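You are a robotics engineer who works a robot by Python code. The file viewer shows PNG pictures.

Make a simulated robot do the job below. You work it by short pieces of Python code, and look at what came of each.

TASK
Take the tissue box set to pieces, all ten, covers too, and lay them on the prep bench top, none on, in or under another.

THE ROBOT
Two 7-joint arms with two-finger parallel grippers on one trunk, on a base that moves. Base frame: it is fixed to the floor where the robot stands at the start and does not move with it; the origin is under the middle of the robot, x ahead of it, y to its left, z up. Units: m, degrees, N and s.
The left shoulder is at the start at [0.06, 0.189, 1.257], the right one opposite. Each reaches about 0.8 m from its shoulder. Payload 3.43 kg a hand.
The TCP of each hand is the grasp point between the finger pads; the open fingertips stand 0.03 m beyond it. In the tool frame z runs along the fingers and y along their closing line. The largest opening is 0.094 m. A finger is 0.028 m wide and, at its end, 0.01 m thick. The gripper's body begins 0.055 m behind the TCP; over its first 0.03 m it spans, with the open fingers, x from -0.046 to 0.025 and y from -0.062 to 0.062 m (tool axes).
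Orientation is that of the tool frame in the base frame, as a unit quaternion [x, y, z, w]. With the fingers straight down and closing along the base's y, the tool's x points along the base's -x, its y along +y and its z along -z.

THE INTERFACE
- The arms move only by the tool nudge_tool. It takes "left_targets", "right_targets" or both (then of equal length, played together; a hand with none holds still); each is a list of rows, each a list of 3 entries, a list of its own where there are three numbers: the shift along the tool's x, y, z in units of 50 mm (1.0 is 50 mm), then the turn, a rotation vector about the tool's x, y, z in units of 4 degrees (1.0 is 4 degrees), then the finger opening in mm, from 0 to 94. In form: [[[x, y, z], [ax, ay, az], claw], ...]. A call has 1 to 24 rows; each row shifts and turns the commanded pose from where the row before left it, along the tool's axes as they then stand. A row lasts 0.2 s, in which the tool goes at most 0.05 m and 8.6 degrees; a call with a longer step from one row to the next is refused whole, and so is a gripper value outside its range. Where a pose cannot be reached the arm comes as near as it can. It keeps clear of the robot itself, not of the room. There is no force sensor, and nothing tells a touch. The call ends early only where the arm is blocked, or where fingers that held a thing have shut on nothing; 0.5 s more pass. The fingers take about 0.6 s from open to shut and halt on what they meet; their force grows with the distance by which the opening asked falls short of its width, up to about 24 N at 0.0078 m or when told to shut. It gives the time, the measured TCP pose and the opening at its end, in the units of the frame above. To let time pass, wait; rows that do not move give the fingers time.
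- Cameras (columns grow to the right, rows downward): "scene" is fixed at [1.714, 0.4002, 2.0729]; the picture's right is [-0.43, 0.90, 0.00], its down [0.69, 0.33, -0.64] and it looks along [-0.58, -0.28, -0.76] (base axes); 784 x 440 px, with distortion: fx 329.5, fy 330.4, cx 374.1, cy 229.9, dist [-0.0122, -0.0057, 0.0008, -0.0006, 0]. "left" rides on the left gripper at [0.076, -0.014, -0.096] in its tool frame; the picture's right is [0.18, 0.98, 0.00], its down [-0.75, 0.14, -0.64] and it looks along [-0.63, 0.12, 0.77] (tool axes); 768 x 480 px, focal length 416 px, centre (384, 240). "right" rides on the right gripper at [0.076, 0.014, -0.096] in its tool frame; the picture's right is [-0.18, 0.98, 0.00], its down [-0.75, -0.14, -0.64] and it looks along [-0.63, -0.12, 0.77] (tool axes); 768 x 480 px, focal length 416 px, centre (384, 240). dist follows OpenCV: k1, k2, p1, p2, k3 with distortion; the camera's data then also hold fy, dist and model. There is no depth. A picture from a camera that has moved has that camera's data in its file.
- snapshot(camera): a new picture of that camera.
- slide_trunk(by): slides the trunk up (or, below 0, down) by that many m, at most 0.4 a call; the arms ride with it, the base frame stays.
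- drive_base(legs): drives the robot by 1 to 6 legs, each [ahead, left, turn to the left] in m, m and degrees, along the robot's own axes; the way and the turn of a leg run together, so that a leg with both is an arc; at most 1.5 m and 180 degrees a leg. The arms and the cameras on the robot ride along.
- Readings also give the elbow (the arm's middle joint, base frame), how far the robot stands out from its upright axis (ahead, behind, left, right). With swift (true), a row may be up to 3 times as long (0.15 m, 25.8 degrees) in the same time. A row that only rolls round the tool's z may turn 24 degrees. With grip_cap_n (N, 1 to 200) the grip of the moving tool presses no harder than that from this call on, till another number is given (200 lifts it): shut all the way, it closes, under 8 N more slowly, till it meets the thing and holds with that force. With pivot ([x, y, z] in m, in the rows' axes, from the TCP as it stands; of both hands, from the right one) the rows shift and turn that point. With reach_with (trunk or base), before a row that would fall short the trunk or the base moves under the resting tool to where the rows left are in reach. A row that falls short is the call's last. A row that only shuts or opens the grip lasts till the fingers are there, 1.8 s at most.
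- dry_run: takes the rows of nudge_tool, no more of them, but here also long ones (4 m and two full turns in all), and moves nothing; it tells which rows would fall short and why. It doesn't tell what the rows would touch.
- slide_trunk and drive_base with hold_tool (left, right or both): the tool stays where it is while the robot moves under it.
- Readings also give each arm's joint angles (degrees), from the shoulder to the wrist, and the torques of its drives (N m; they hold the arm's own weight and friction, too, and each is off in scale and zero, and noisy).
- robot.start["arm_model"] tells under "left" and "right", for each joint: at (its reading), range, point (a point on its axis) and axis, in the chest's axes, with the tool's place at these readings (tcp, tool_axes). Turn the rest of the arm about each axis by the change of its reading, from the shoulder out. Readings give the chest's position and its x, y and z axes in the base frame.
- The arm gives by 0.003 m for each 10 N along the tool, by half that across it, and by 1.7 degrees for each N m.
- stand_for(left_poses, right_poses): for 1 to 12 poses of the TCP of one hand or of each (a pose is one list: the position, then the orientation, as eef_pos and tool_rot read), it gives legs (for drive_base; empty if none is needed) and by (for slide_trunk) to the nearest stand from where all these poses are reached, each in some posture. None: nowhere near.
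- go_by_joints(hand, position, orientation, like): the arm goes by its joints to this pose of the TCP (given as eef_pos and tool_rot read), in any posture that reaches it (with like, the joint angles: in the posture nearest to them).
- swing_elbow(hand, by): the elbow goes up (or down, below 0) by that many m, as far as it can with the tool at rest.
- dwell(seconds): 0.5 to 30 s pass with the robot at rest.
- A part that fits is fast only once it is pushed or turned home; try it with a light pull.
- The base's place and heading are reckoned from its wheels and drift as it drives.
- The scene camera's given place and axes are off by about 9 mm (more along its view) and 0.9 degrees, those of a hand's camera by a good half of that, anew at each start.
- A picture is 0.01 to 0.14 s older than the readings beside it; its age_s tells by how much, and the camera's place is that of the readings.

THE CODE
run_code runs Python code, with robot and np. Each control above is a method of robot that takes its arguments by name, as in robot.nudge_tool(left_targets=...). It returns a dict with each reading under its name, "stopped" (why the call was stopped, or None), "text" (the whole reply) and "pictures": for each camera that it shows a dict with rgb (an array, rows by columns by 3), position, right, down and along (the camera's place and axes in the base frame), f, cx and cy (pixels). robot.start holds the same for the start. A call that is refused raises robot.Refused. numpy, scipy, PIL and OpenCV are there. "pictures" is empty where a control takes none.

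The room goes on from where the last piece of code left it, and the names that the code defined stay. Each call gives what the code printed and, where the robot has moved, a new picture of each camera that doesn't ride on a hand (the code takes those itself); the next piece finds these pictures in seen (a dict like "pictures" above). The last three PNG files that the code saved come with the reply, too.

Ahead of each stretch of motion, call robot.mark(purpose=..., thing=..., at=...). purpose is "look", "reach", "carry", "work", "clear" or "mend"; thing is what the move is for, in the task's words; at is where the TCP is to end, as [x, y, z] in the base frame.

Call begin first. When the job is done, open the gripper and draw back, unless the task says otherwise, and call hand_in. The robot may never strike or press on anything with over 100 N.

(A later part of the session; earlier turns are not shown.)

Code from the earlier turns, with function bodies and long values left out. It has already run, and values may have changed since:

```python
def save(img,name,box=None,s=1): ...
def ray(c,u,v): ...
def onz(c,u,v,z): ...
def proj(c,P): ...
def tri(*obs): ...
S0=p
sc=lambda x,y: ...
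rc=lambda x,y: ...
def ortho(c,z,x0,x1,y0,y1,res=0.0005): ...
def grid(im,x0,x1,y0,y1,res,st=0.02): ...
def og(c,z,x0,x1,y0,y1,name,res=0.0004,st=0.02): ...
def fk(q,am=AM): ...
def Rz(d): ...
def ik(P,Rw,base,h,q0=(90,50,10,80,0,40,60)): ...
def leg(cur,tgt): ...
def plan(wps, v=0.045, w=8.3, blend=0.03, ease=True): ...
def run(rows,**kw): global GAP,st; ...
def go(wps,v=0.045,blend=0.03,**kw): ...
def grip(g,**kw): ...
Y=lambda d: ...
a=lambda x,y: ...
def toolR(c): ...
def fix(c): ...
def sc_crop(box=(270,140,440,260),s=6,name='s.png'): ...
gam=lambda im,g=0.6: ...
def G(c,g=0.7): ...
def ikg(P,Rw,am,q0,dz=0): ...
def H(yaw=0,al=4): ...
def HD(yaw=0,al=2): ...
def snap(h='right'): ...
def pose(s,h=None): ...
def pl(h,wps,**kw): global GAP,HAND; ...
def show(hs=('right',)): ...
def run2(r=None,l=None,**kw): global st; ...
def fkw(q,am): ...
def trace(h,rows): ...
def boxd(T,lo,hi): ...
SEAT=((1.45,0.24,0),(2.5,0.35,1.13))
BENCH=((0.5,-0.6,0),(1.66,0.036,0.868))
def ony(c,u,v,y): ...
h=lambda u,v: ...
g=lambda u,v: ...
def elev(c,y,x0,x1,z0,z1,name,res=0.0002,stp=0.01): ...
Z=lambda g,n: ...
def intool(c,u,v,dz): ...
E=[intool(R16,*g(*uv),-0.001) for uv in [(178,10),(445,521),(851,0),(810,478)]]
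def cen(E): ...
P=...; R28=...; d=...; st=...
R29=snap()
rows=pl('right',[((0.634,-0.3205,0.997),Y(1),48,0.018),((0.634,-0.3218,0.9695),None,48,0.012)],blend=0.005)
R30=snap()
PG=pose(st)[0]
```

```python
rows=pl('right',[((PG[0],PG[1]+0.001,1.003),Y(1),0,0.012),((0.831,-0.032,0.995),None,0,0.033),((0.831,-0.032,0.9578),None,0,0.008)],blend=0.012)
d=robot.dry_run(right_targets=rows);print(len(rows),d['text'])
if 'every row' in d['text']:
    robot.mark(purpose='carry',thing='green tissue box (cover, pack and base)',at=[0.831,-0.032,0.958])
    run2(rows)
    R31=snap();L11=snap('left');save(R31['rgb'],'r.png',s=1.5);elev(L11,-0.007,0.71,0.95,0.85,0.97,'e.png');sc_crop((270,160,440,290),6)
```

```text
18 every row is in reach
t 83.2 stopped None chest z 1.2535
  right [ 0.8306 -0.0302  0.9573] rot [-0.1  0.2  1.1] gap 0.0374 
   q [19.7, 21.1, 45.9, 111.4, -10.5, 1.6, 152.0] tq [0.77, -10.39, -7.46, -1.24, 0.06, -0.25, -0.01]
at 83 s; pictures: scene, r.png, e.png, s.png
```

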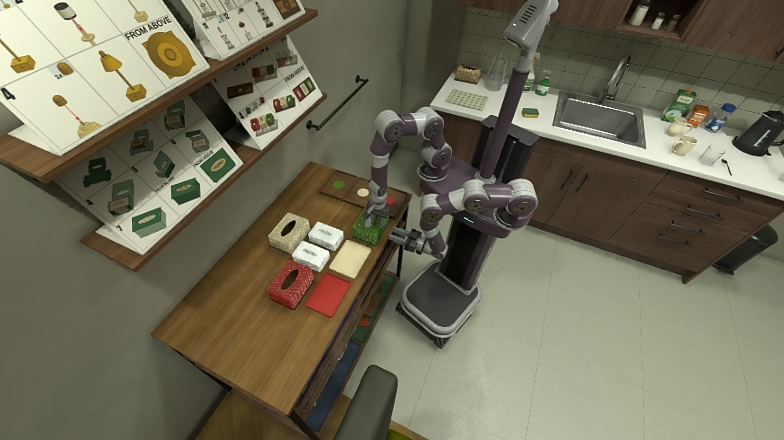

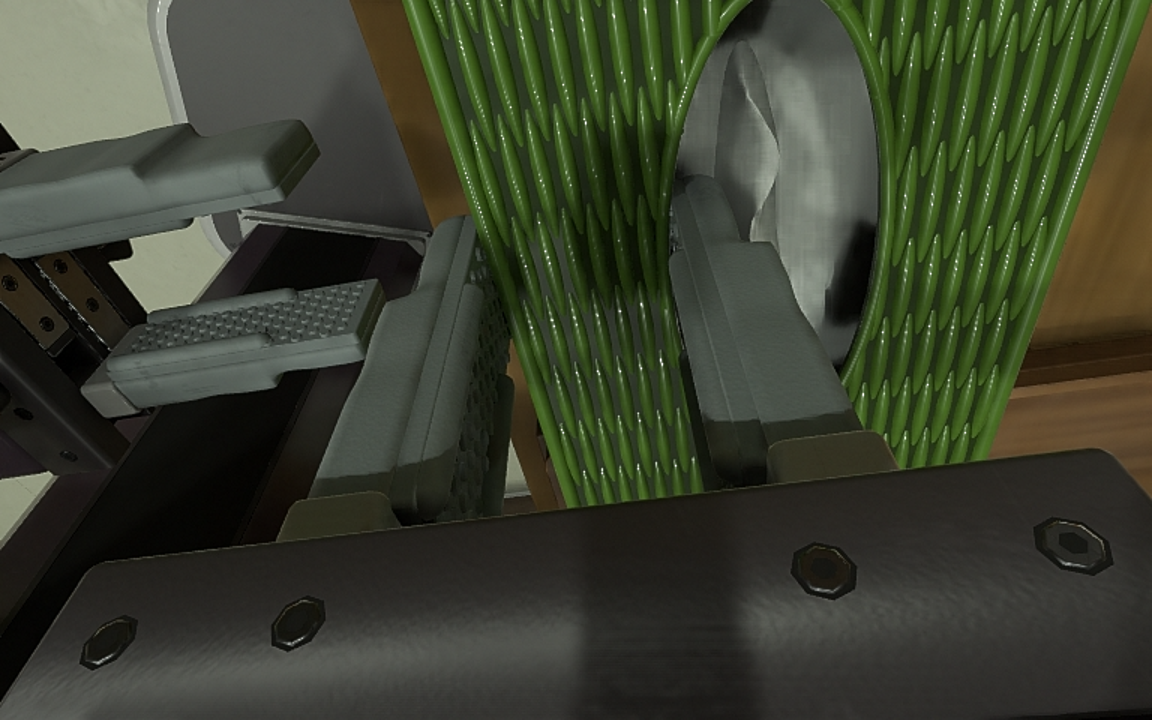

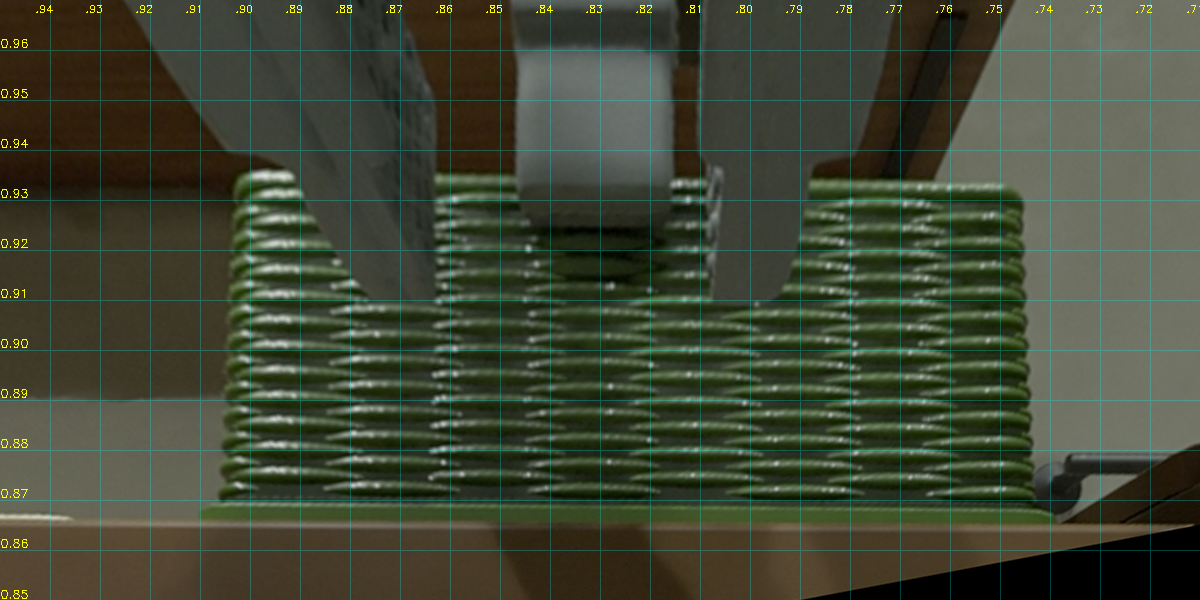

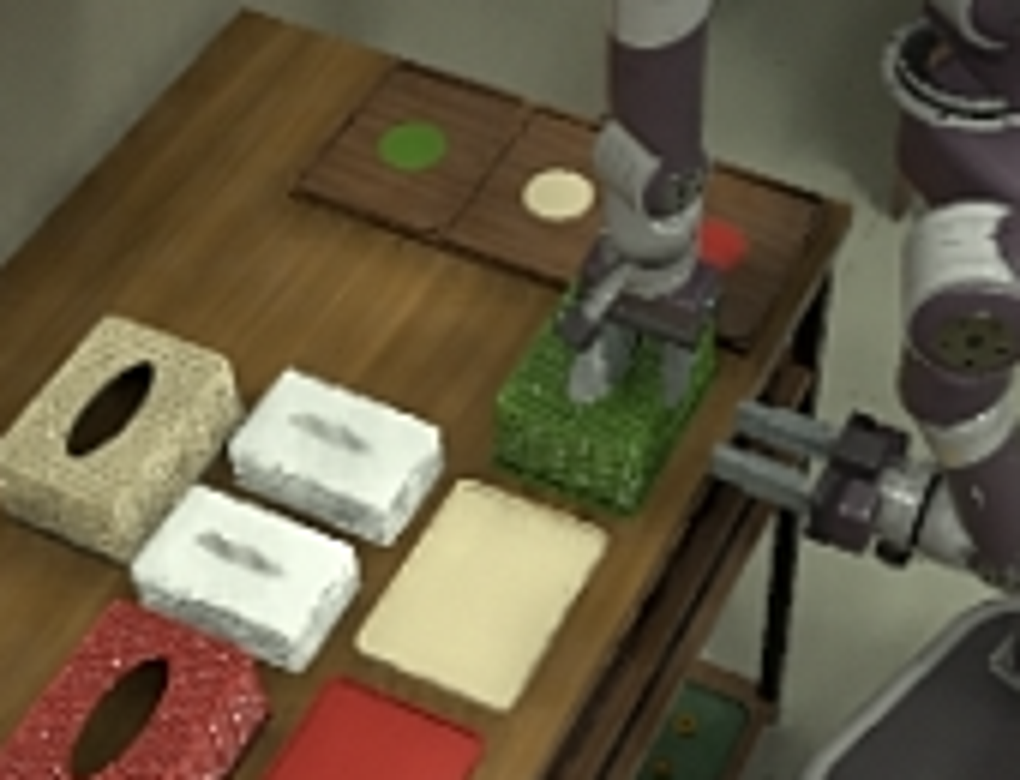

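```python
robot.mark(purpose='reach',thing='green base',at=[0.829,0.0195,0.8842])
lrows=pl('left',[((0.829,0.034,0.894),HD(1,0),36,0.018),((0.829,0.0205,0.889),None,36,0.006),((0.829,0.0195,0.8842),None,36,0.004)],blend=0.004)
d=robot.dry_run(left_targets=lrows);print(d['text'])
if 'every row' in d['text']:
    run2([[[0,0,0],[0,0,0],0]],lrows)
    R32=snap();L12=snap('left');save(R32['rgb'],'r.png',s=1.5);save(gam(L12['rgb'],.7),'l.png',s=1.5)
```

```text
every row is in reach
t 84.6 stopped None chest z 1.2548
  right [ 0.8306 -0.0314  0.957 ] rot [-0.3 -0.1  0.9] gap 0.0374 
   q [19.9, 20.6, 46.6, 110.8, -10.9, 1.6, 152.2] tq [0.27, -10.32, -5.29, -1.18, -0.16, 0.23, 0.01]
  left [0.8297 0.02   0.8859] rot [ 0.1 -0.2  1.2] gap 0.0376 
   q [-54.5, 96.5, 9.7, 86.0, -16.8, -101.6, -3.8] tq [-1.18, -10.33, -5.7, -1.88, 0.0, -0.88, 0.09]
at 85 s; pictures: scene, r.png, l.png
```

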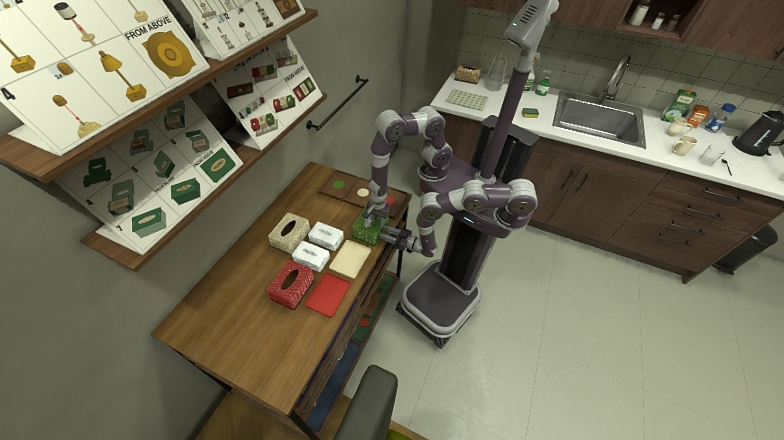

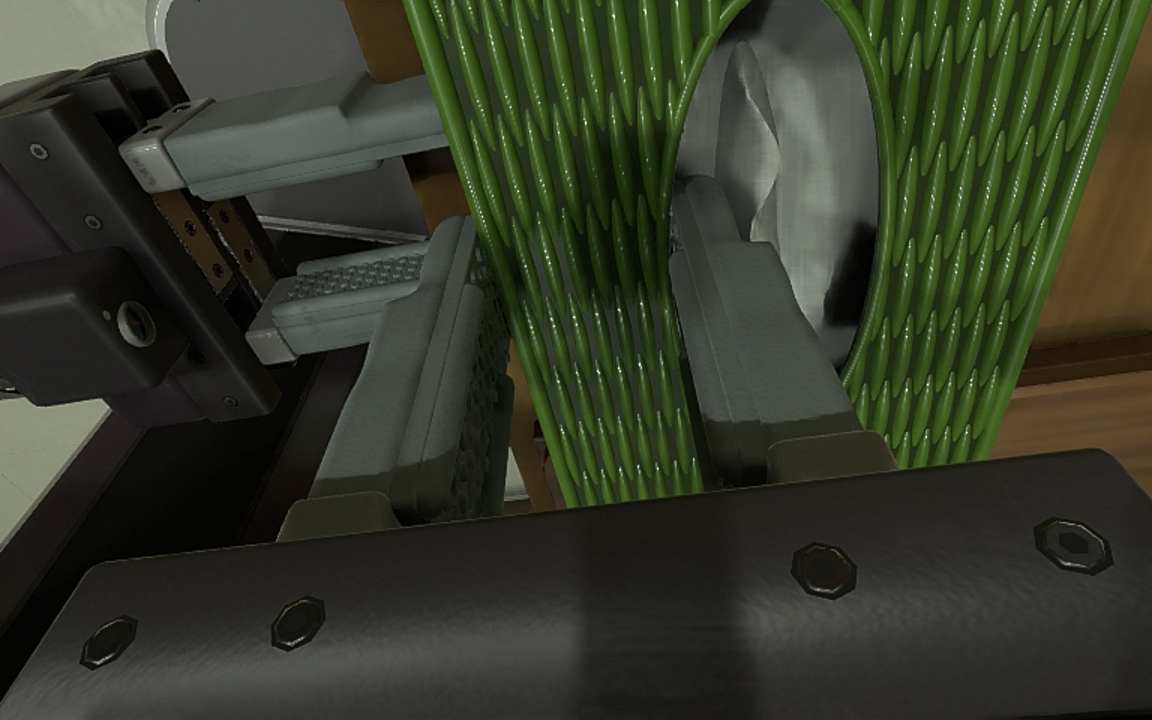

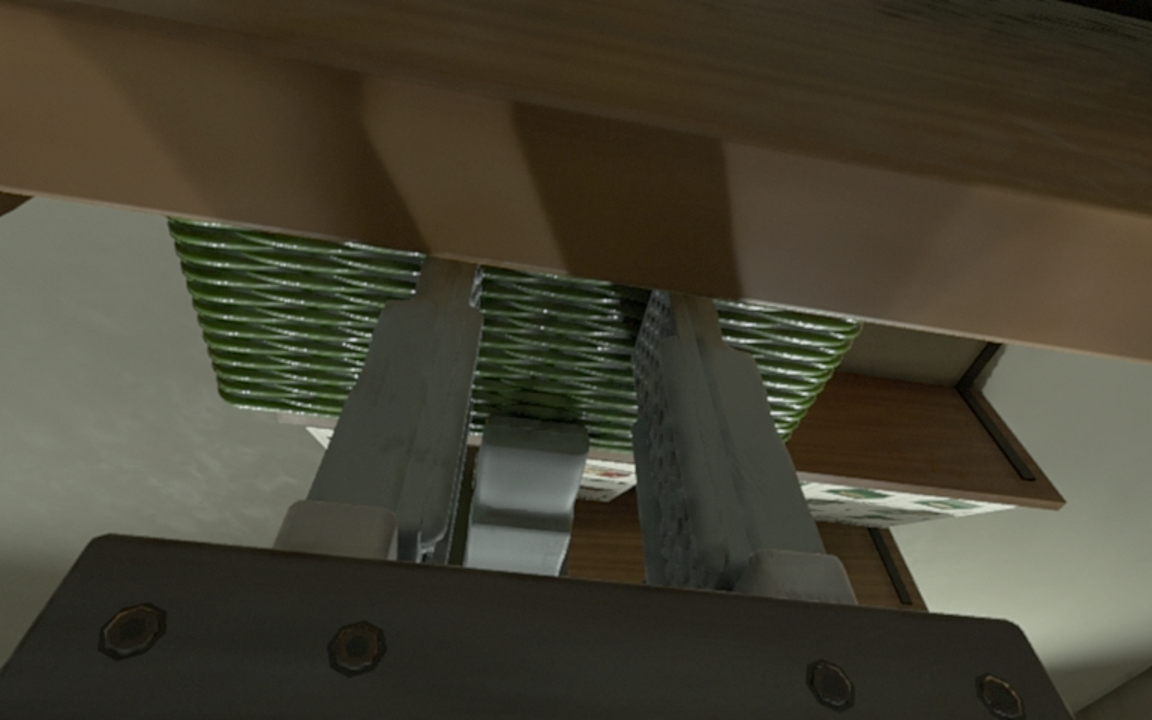

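```python
robot.mark(purpose='work',thing='green cover',at=[0.8306,-0.031,0.975])
run2(pl('right',[((0.8306,-0.031,0.974),None,0,0.003)]))
R33=snap();L13=snap('left');save(R33['rgb'],'r.png',s=1.5);save(gam(L13['rgb'],.7),'l.png',s=1.5);show(['left'])
rows=pl('right',[((0.831,-0.033,1.048),Y(1),0,0.02),((0.845,-0.13,1.046),None,0,0.035),((0.846,-0.346,1.02),None,0,0.035),((0.846,-0.346,0.975),None,0,0.025),((0.846,-0.346,0.9545),None,0,0.007)],blend=0.012)
print(len(rows),robot.dry_run(right_targets=rows)['text'])
```

```text
t 86.1 stopped None chest z 1.2559
  right [ 0.8314 -0.03    0.9744] rot [-0.5 -0.1  0.9] gap 0.0373 
   q [19.5, 20.6, 41.3, 115.8, -12.8, 1.9, 154.4] tq [1.2, -11.67, -5.85, -0.92, -0.09, 0.59, 0.01]
t 86.1 stopped None chest z 1.2559
  left [0.8304 0.0184 0.8853] rot [ 0.1 -0.3  1. ] gap 0.0374 
   q [-54.4, 98.3, 6.8, 87.2, -16.9, -101.7, -3.8] tq [0.0, -10.21, -5.26, -0.97, 0.04, -1.29, 0.04]
18 every row is in reach
at 86 s; pictures: scene, r.png, l.png
```

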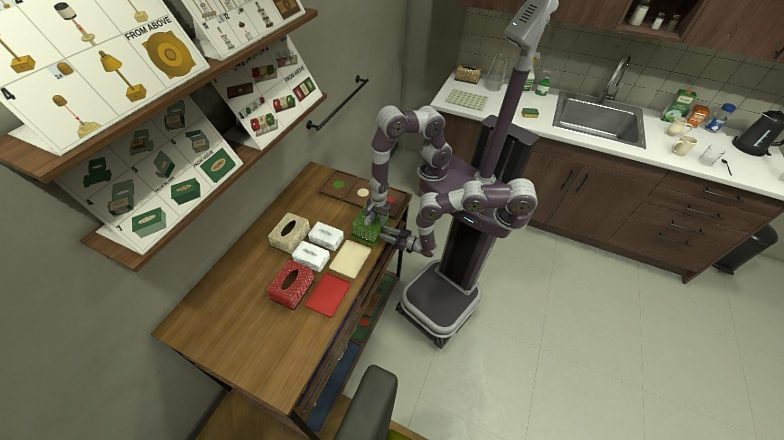

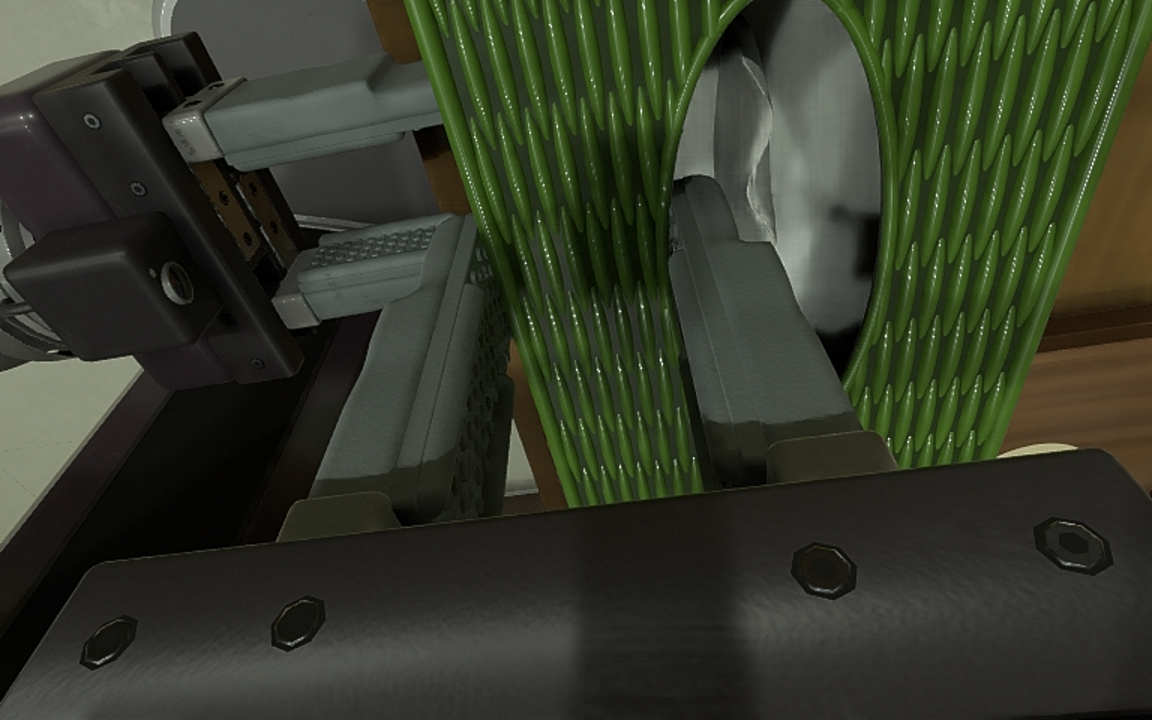

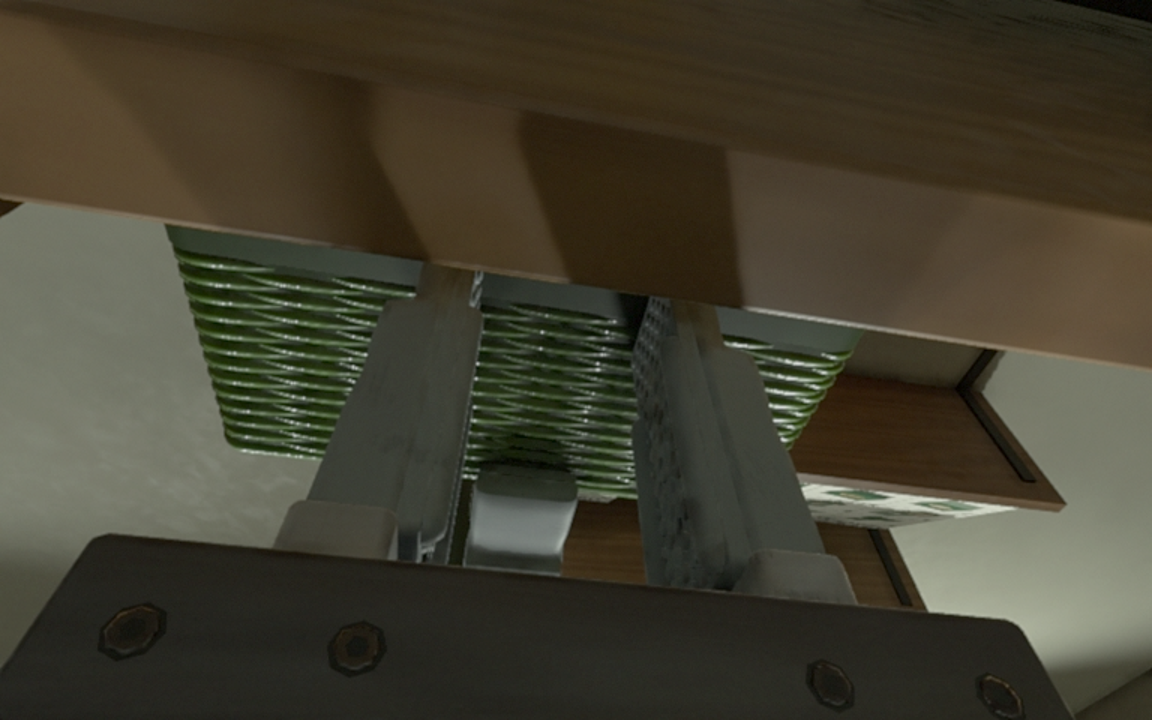

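```python
lrows=Z(36,3)+pl('left',[((0.83,0.028,0.89),None,36,0.008),((0.84,0.06,0.905),HD(1,3),40,0.016),((0.98,0.14,0.97),HD(1,22),94,0.025)],blend=0.015)
d=robot.dry_run(left_targets=lrows);T=trace('left',lrows);print(len(lrows),d['text'],boxd(T,*BENCH).min(),boxd(T,*SEAT).min())
if 'every row' in d['text']:
    robot.mark(purpose='carry',thing='green cover',at=[0.846,-0.346,0.9545])
    run2(rows,lrows)
    R34=snap();save(R34['rgb'],'r.png',s=1.5);sc_crop((260,160,430,290),6)
```

```text
14 every row is in reach 0.003 0.41
t 90.8 stopped None chest z 1.2558
  right [ 0.8452 -0.3466  0.9557] rot [ 0.5 -0.1  0.9] gap 0.0371 
   q [47.5, 66.7, 7.4, 60.8, 0.3, 45.3, 113.5] tq [1.16, -16.33, -8.02, -3.73, 0.03, -0.3, 0.02]
  left [0.9768 0.1403 0.9681] rot [21.8  0.3  1.2] gap 0.0938 
   q [-16.6, 67.5, 10.1, 116.0, -50.8, -76.6, -11.2] tq [0.26, -9.88, -5.03, 0.36, -0.3, -1.47, -0.02]
at 91 s; pictures: scene, r.png, s.png
```

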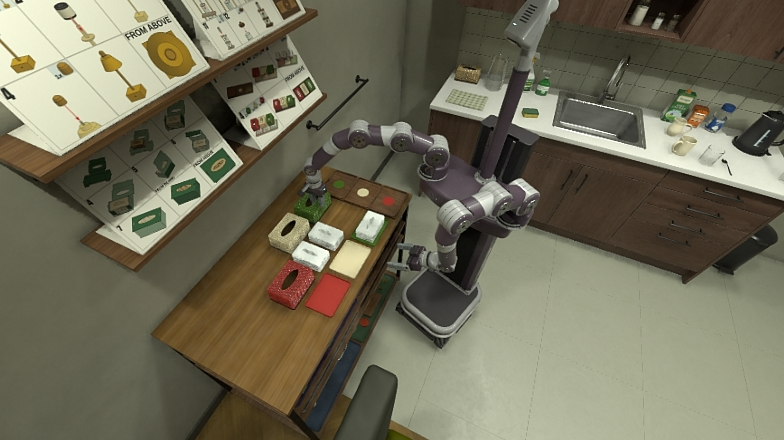

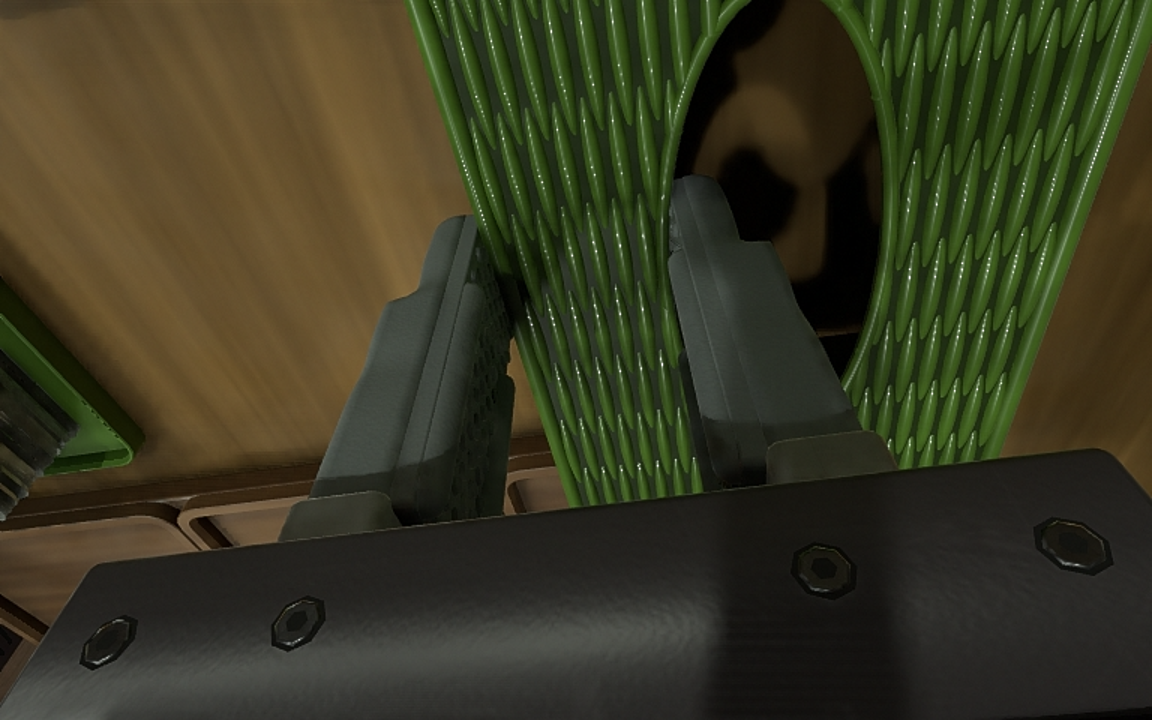

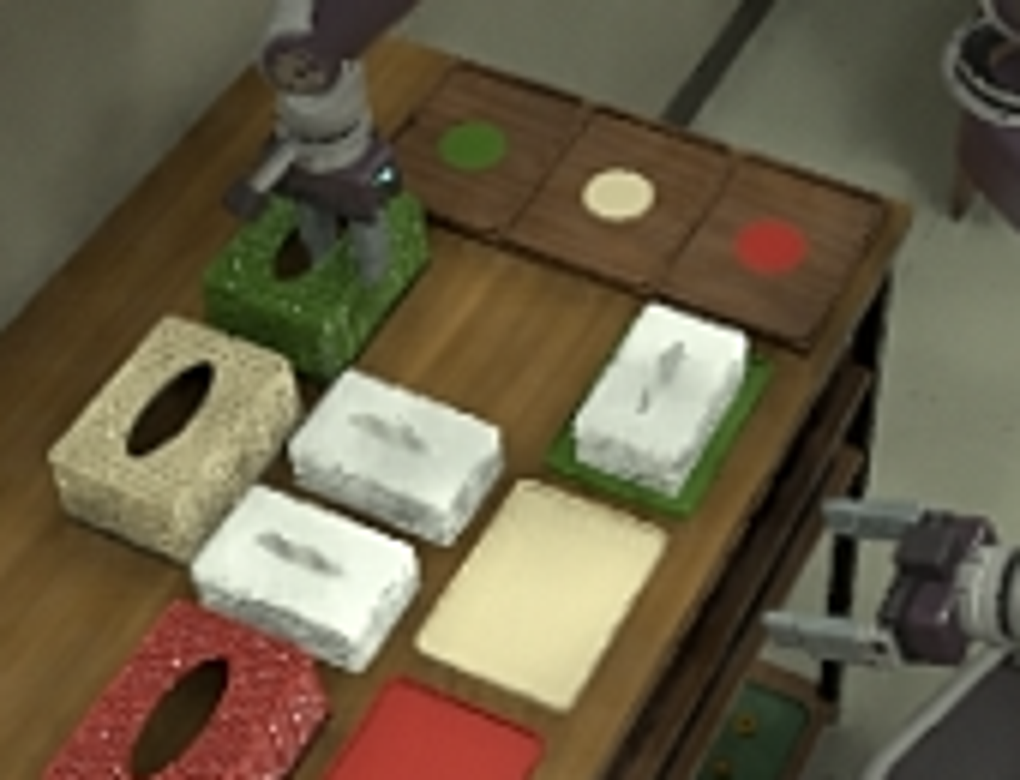

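```python
robot.mark(purpose='clear',thing='green cover',at=[0.845,-0.346,1.0])
run2([[[0,0,0],[0,0,0],52]])
robot.mark(purpose='reach',thing='tissue pack of the green box',at=[0.825,-0.071,0.912])
rows=pl('right',[((0.845,-0.346,1.0),Y(1),54,0.02),((0.826,-0.088,0.995),Y(1.8),94,0.04),((0.825,-0.071,0.953),None,94,0.015)],blend=0.015)
for r in rows:
    if r[2]>85: r[2]=94
run2(rows)
R35=snap();save(R35['rgb'],'r.png',s=2);og(R35,0.9105,0.70,0.93,-0.2,0.04,'a.png',0.0003,0.01)
```

```text
t 91.5 stopped None chest z 1.2558
  right [ 0.8441 -0.3454  0.9527] rot [0.1 0.1 0.9] gap 0.052 
   q [47.4, 66.8, 7.7, 61.0, -0.1, 44.5, 113.8] tq [1.2, -19.11, -10.07, -5.11, -0.01, 0.1, 0.08]
t 94.5 stopped None chest z 1.2558
  right [ 0.825  -0.0695  0.9533] rot [0.  0.1 1.8] gap 0.094 
   q [27.1, 30.2, 34.9, 113.3, -0.7, 1.5, 133.7] tq [1.29, -12.94, -6.75, -1.43, 0.12, 0.0, 0.0]
at 95 s; pictures: scene, r.png, a.png
```

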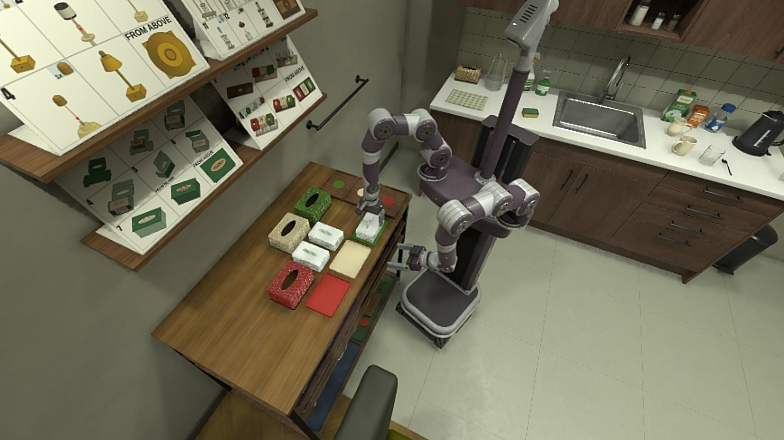

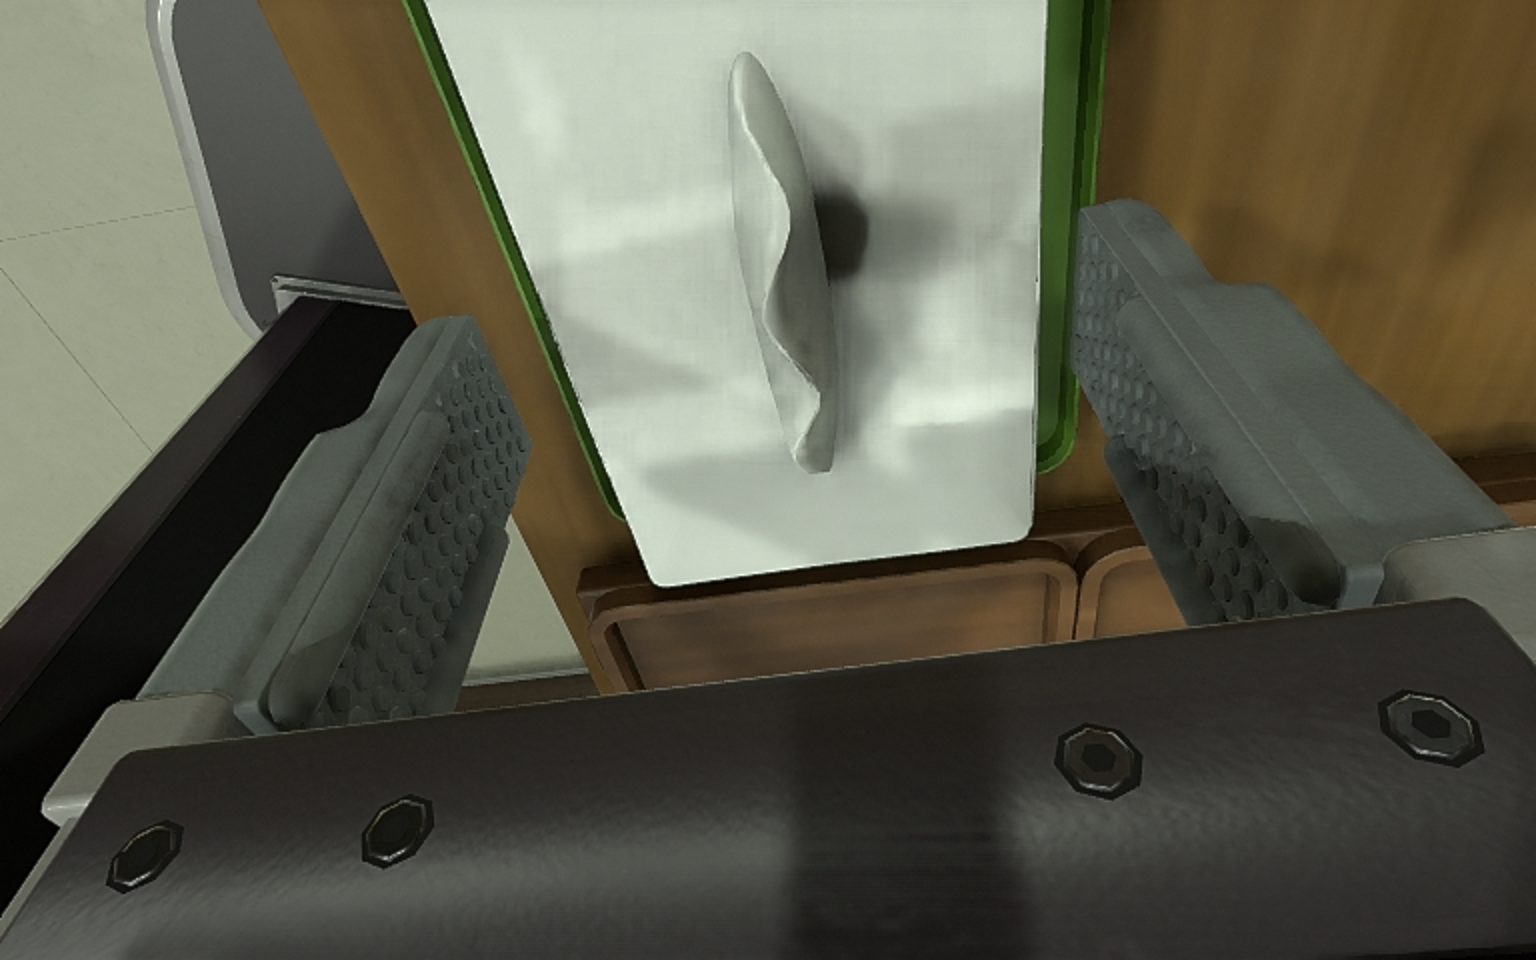

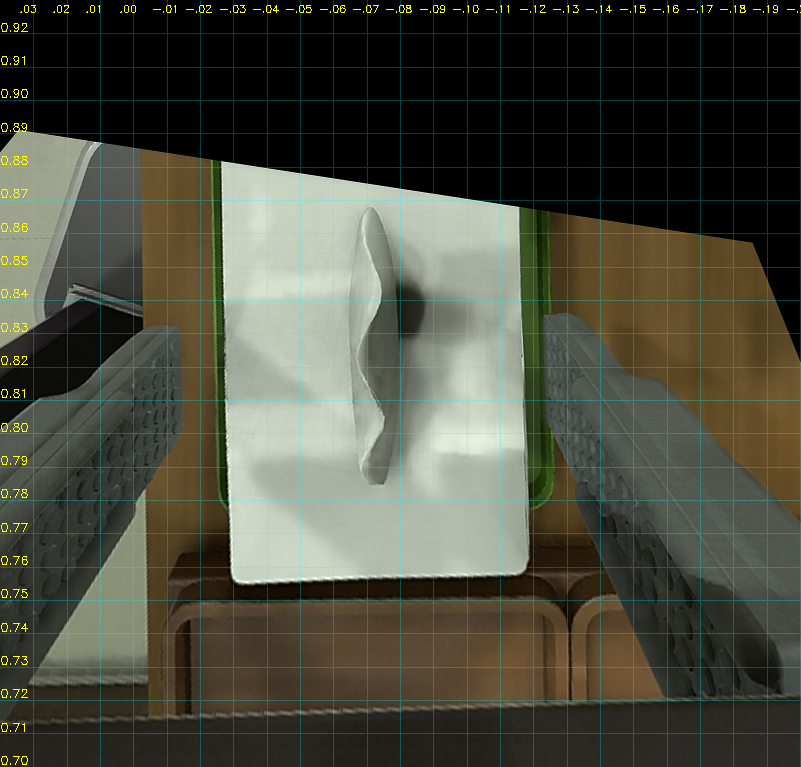

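```python
E2=[intool(R35,*h(*uv),0.9105-R35['tcp'][2]) for uv in [(424,0),(646,570),(1047,0),(1033,520)]]
dy,da=cen(E2)-cen(E);print(dy,da)
if abs(dy)<0.004:
    run2([[[0.02,dy/.05,0.06],[0,0,0],94],[[0,0,0.07],[0,0,0],94]]+[[[0,0,0.135],[0,0,0],94]]*5)
    R36=snap();save(R36['rgb'],'r.png',s=1.5)
```

```text
0.00248011503385066 0.13787697407736757
t 96.3 stopped None chest z 1.2558
  right [ 0.8265 -0.0731  0.913 ] rot [0.  0.2 1.8] gap 0.094 
   q [27.4, 37.6, 37.1, 107.3, 0.4, -2.0, 132.4] tq [1.34, -13.78, -6.56, -0.92, 0.06, -0.12, 0.04]
at 96 s; pictures: scene, r.png
```

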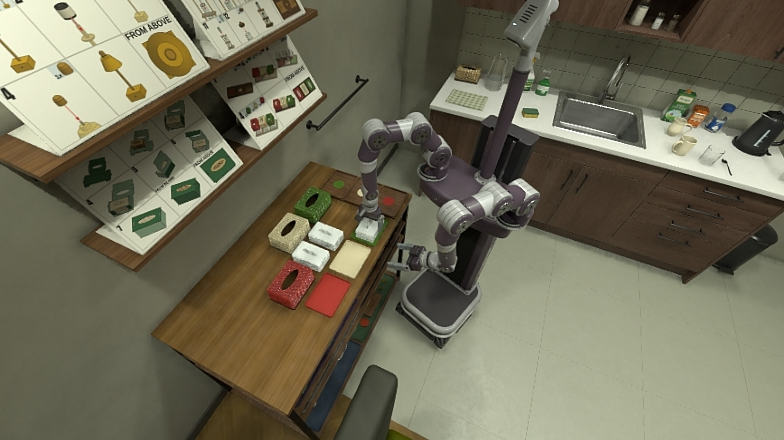

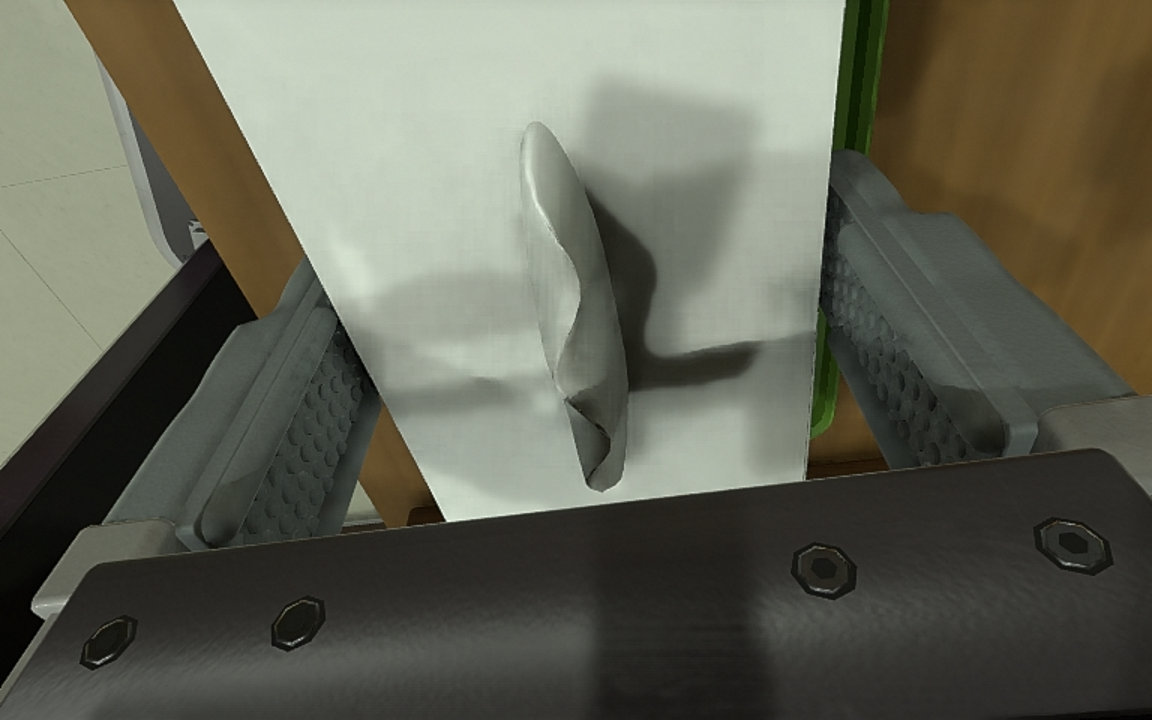

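```python
run2([[[0,0,0],[0,0,0],0]],grip_cap_n=10)
P,_=pose(st)
rows=pl('right',[((P[0],P[1],0.945),None,0,0.015),((0.826,-0.229,0.94),Y(1),0,0.032),((0.826,-0.229,0.9095),None,0,0.008)],blend=0.012)
d=robot.dry_run(right_targets=rows);print(len(rows),d['text'])
if 'every row' in d['text'] and st['right_finger_gap']>0.088:
    robot.mark(purpose='carry',thing='tissue pack of the green box',at=[0.826,-0.229,0.9095])
    run2(rows)
    R37=snap();save(R37['rgb'],'r.png',s=1.5);sc_crop((260,160,430,290),6)
```

```text
t 96.9 stopped None chest z 1.2558
  right [ 0.8267 -0.0734  0.9131] rot [0.  0.2 1.8] gap 0.0923 
   q [27.4, 37.6, 37.0, 107.3, 0.6, -1.9, 132.2] tq [1.4, -13.48, -6.57, -1.32, 0.11, -0.01, 0.02]
11 every row is in reach
t 99.5 stopped None chest z 1.2548
  right [ 0.8276 -0.2298  0.9107] rot [0.2 0.  1.4] gap 0.0923 
   q [42.9, 51.8, 24.3, 84.0, 0.5, 20.0, 117.4] tq [0.44, -13.71, -7.17, -2.98, 0.04, -0.17, 0.07]
at 100 s; pictures: scene, r.png, s.png
```

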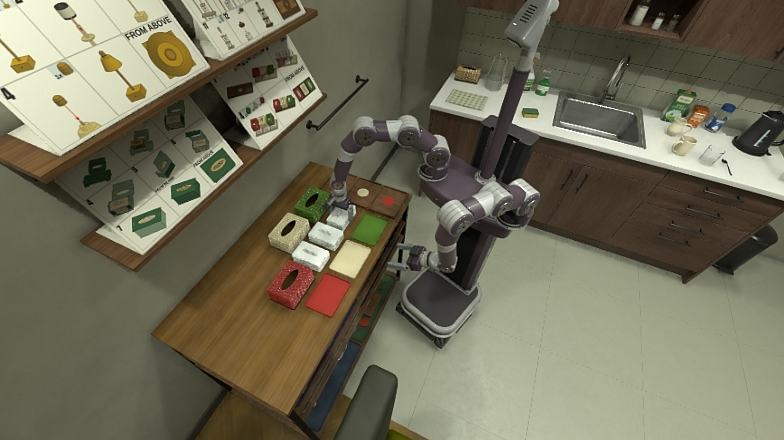

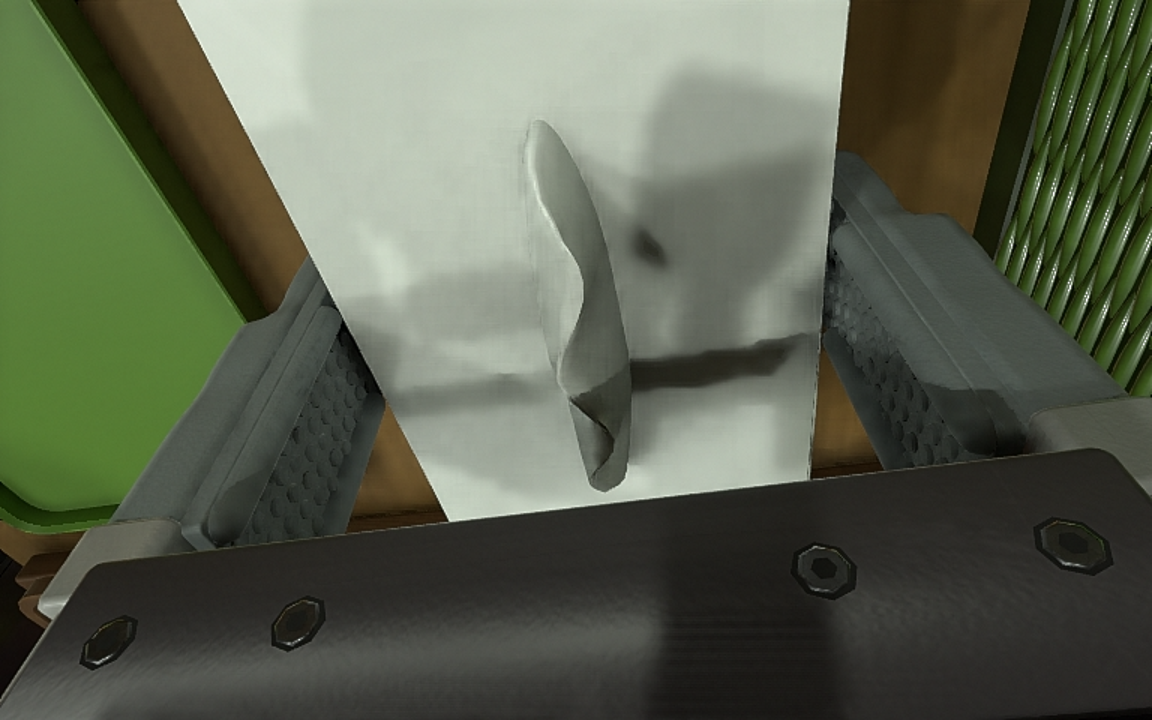

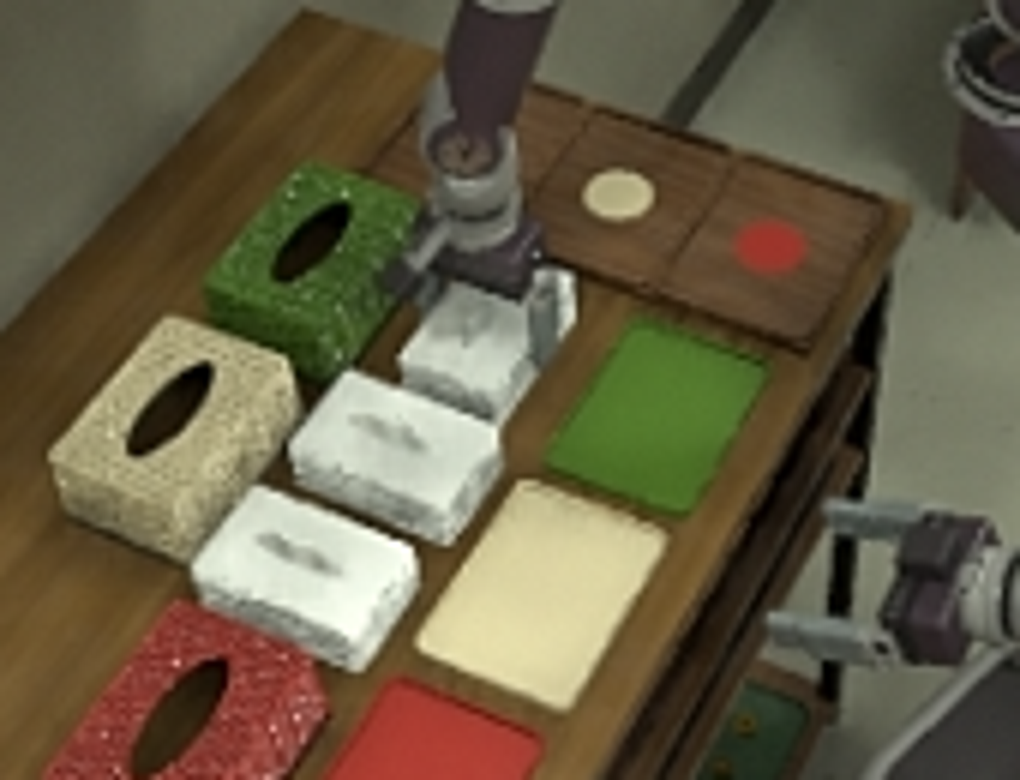

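```python
robot.mark(purpose='clear',thing='tissue pack of the green box',at=[0.92,-0.15,1.15])
run2([[[0,0,0],[0,0,0],94]])
if st['right_finger_gap']>0.0933:
    P,Rm=pose(st)
    rows=pl('right',[((P[0],P[1],0.99),None,94,0.022),((0.92,-0.15,1.15),None,94)],blend=0.02)
    d=robot.dry_run(right_targets=rows);print(len(rows),d['text'])
    if 'every row' in d['text']: run2(rows)
R38=snap();save(R38['rgb'],'r.png',s=1.5);SF=sc_crop((250,155,430,330),6)
df=np.abs(SF['rgb'].astype(int)-S0['rgb']).max(2);save(np.clip(df*3,0,255).astype('u1'),'d.png',s=1.5)
```

```text
t 101.0 stopped None chest z 1.256
  right [ 0.8274 -0.2302  0.9079] rot [-0.1 -0.1  1.3] gap 0.0937 
   q [42.9, 51.8, 24.7, 84.2, 0.4, 19.0, 117.4] tq [1.41, -16.41, -8.54, -3.26, 0.01, -0.03, 0.01]
9 every row is in reach
t 103.3 stopped None chest z 1.2558
  right [ 0.9164 -0.151   1.1498] rot [-0.3 -0.1  1.4] gap 0.0937 
   q [26.2, 21.2, 14.4, 96.7, -0.1, 47.3, 134.6] tq [1.72, -13.22, -8.87, -5.19, 0.08, 0.12, 0.04]
at 103 s; pictures: scene, r.png, s.png, d.png
```

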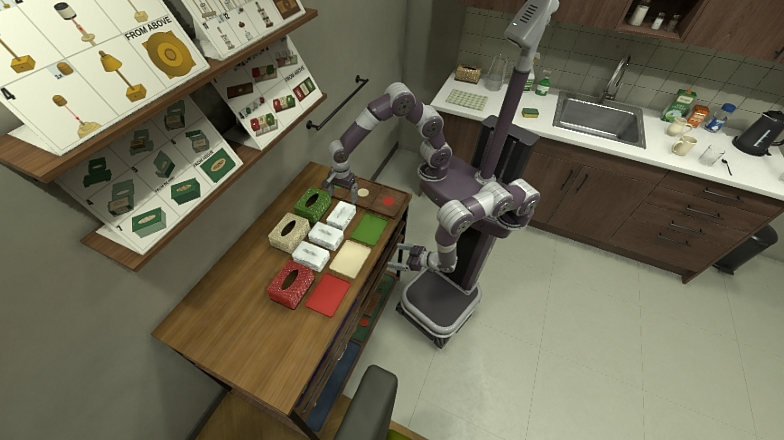

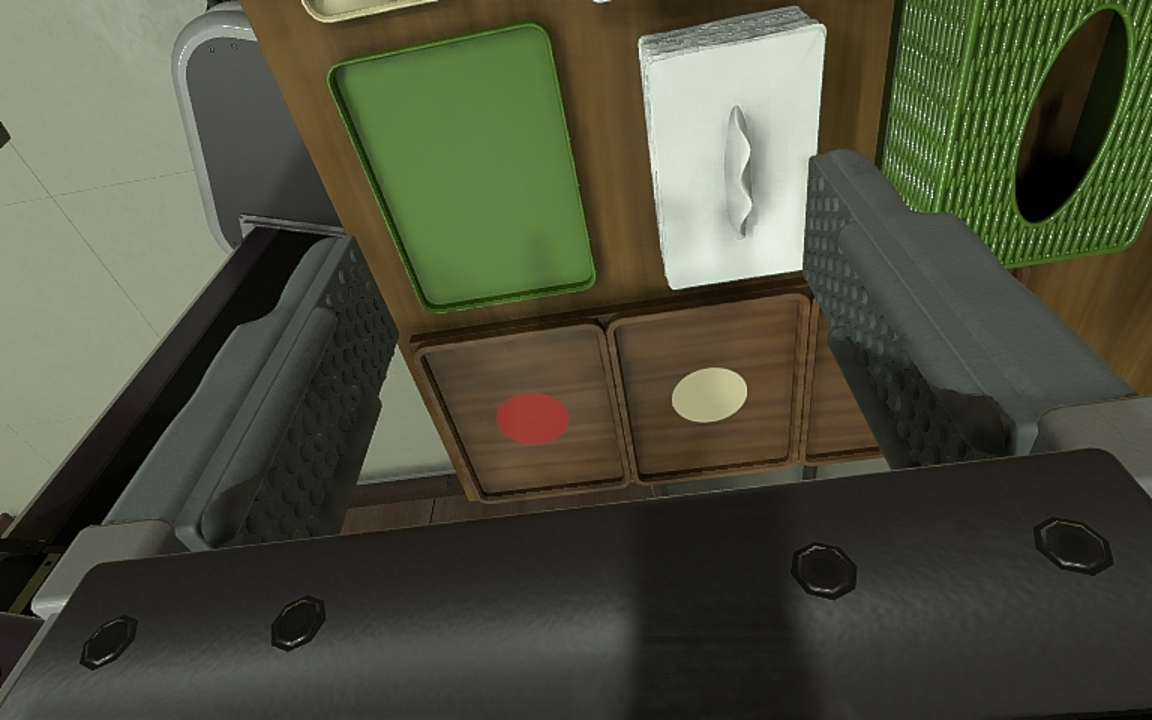

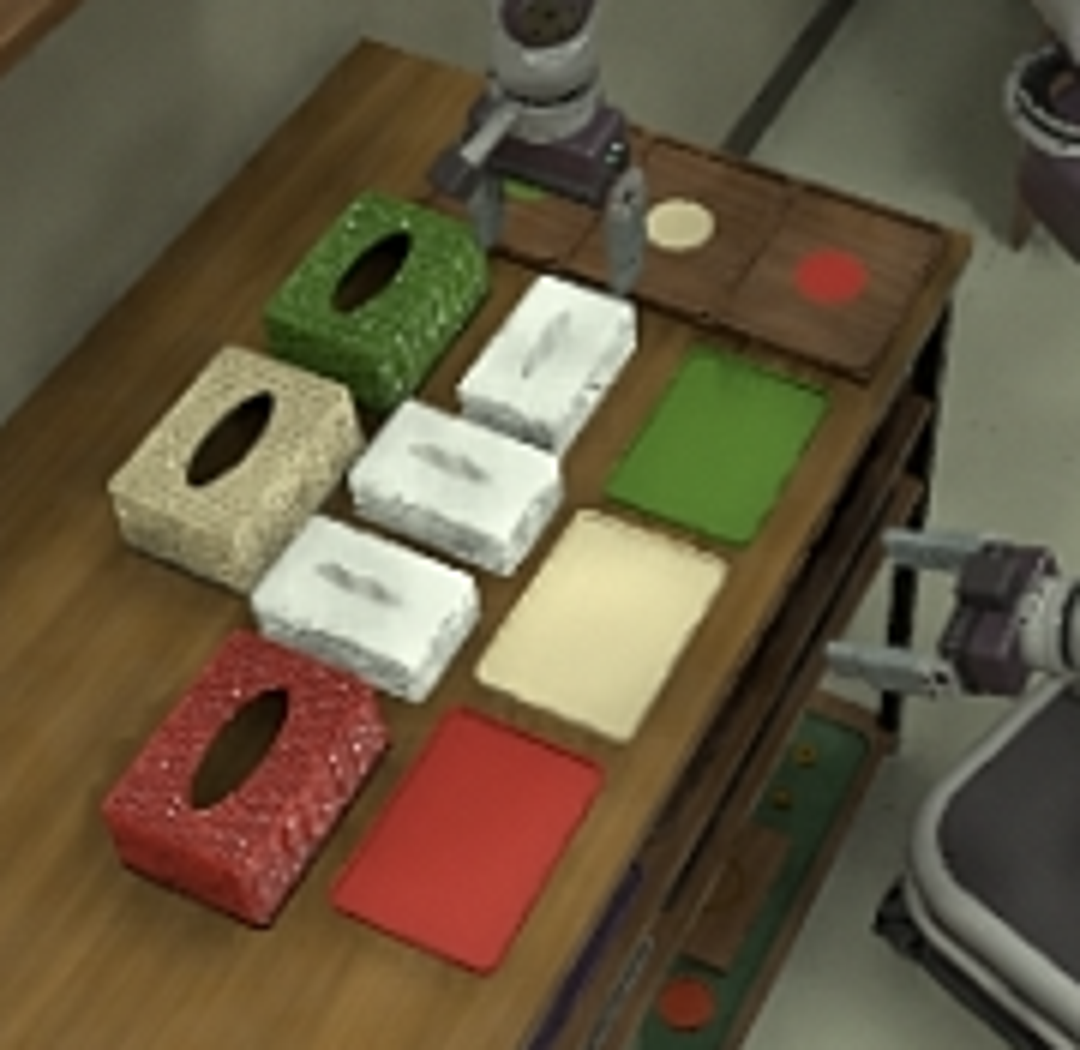

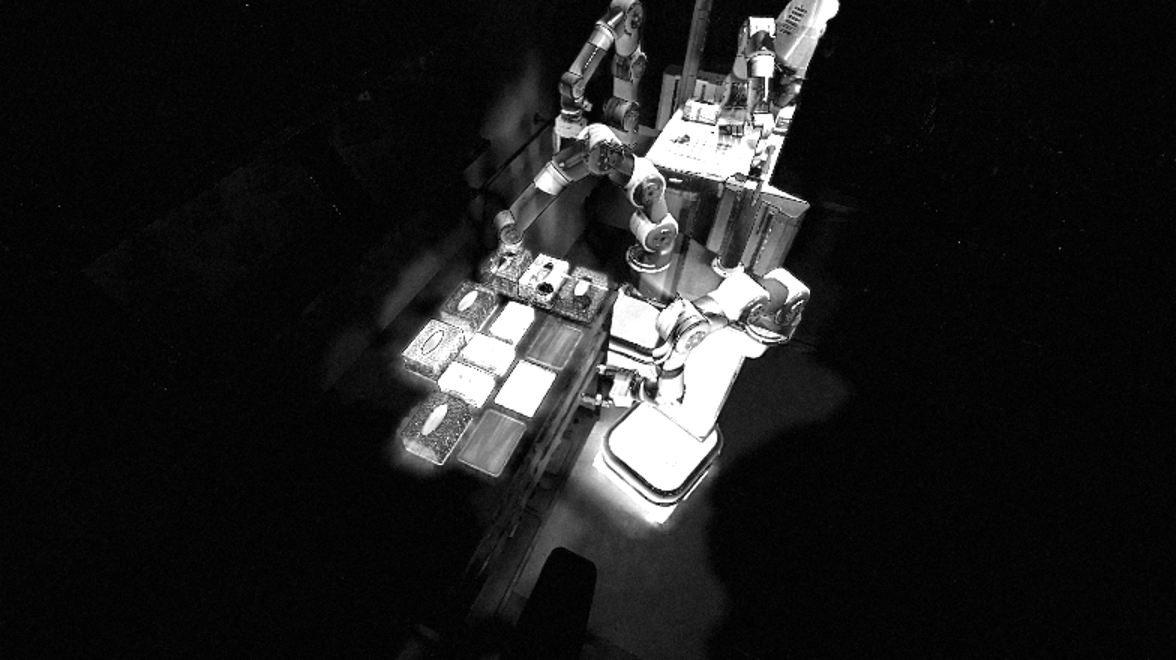

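Request:
hand_in()

```text
Handed in.
```

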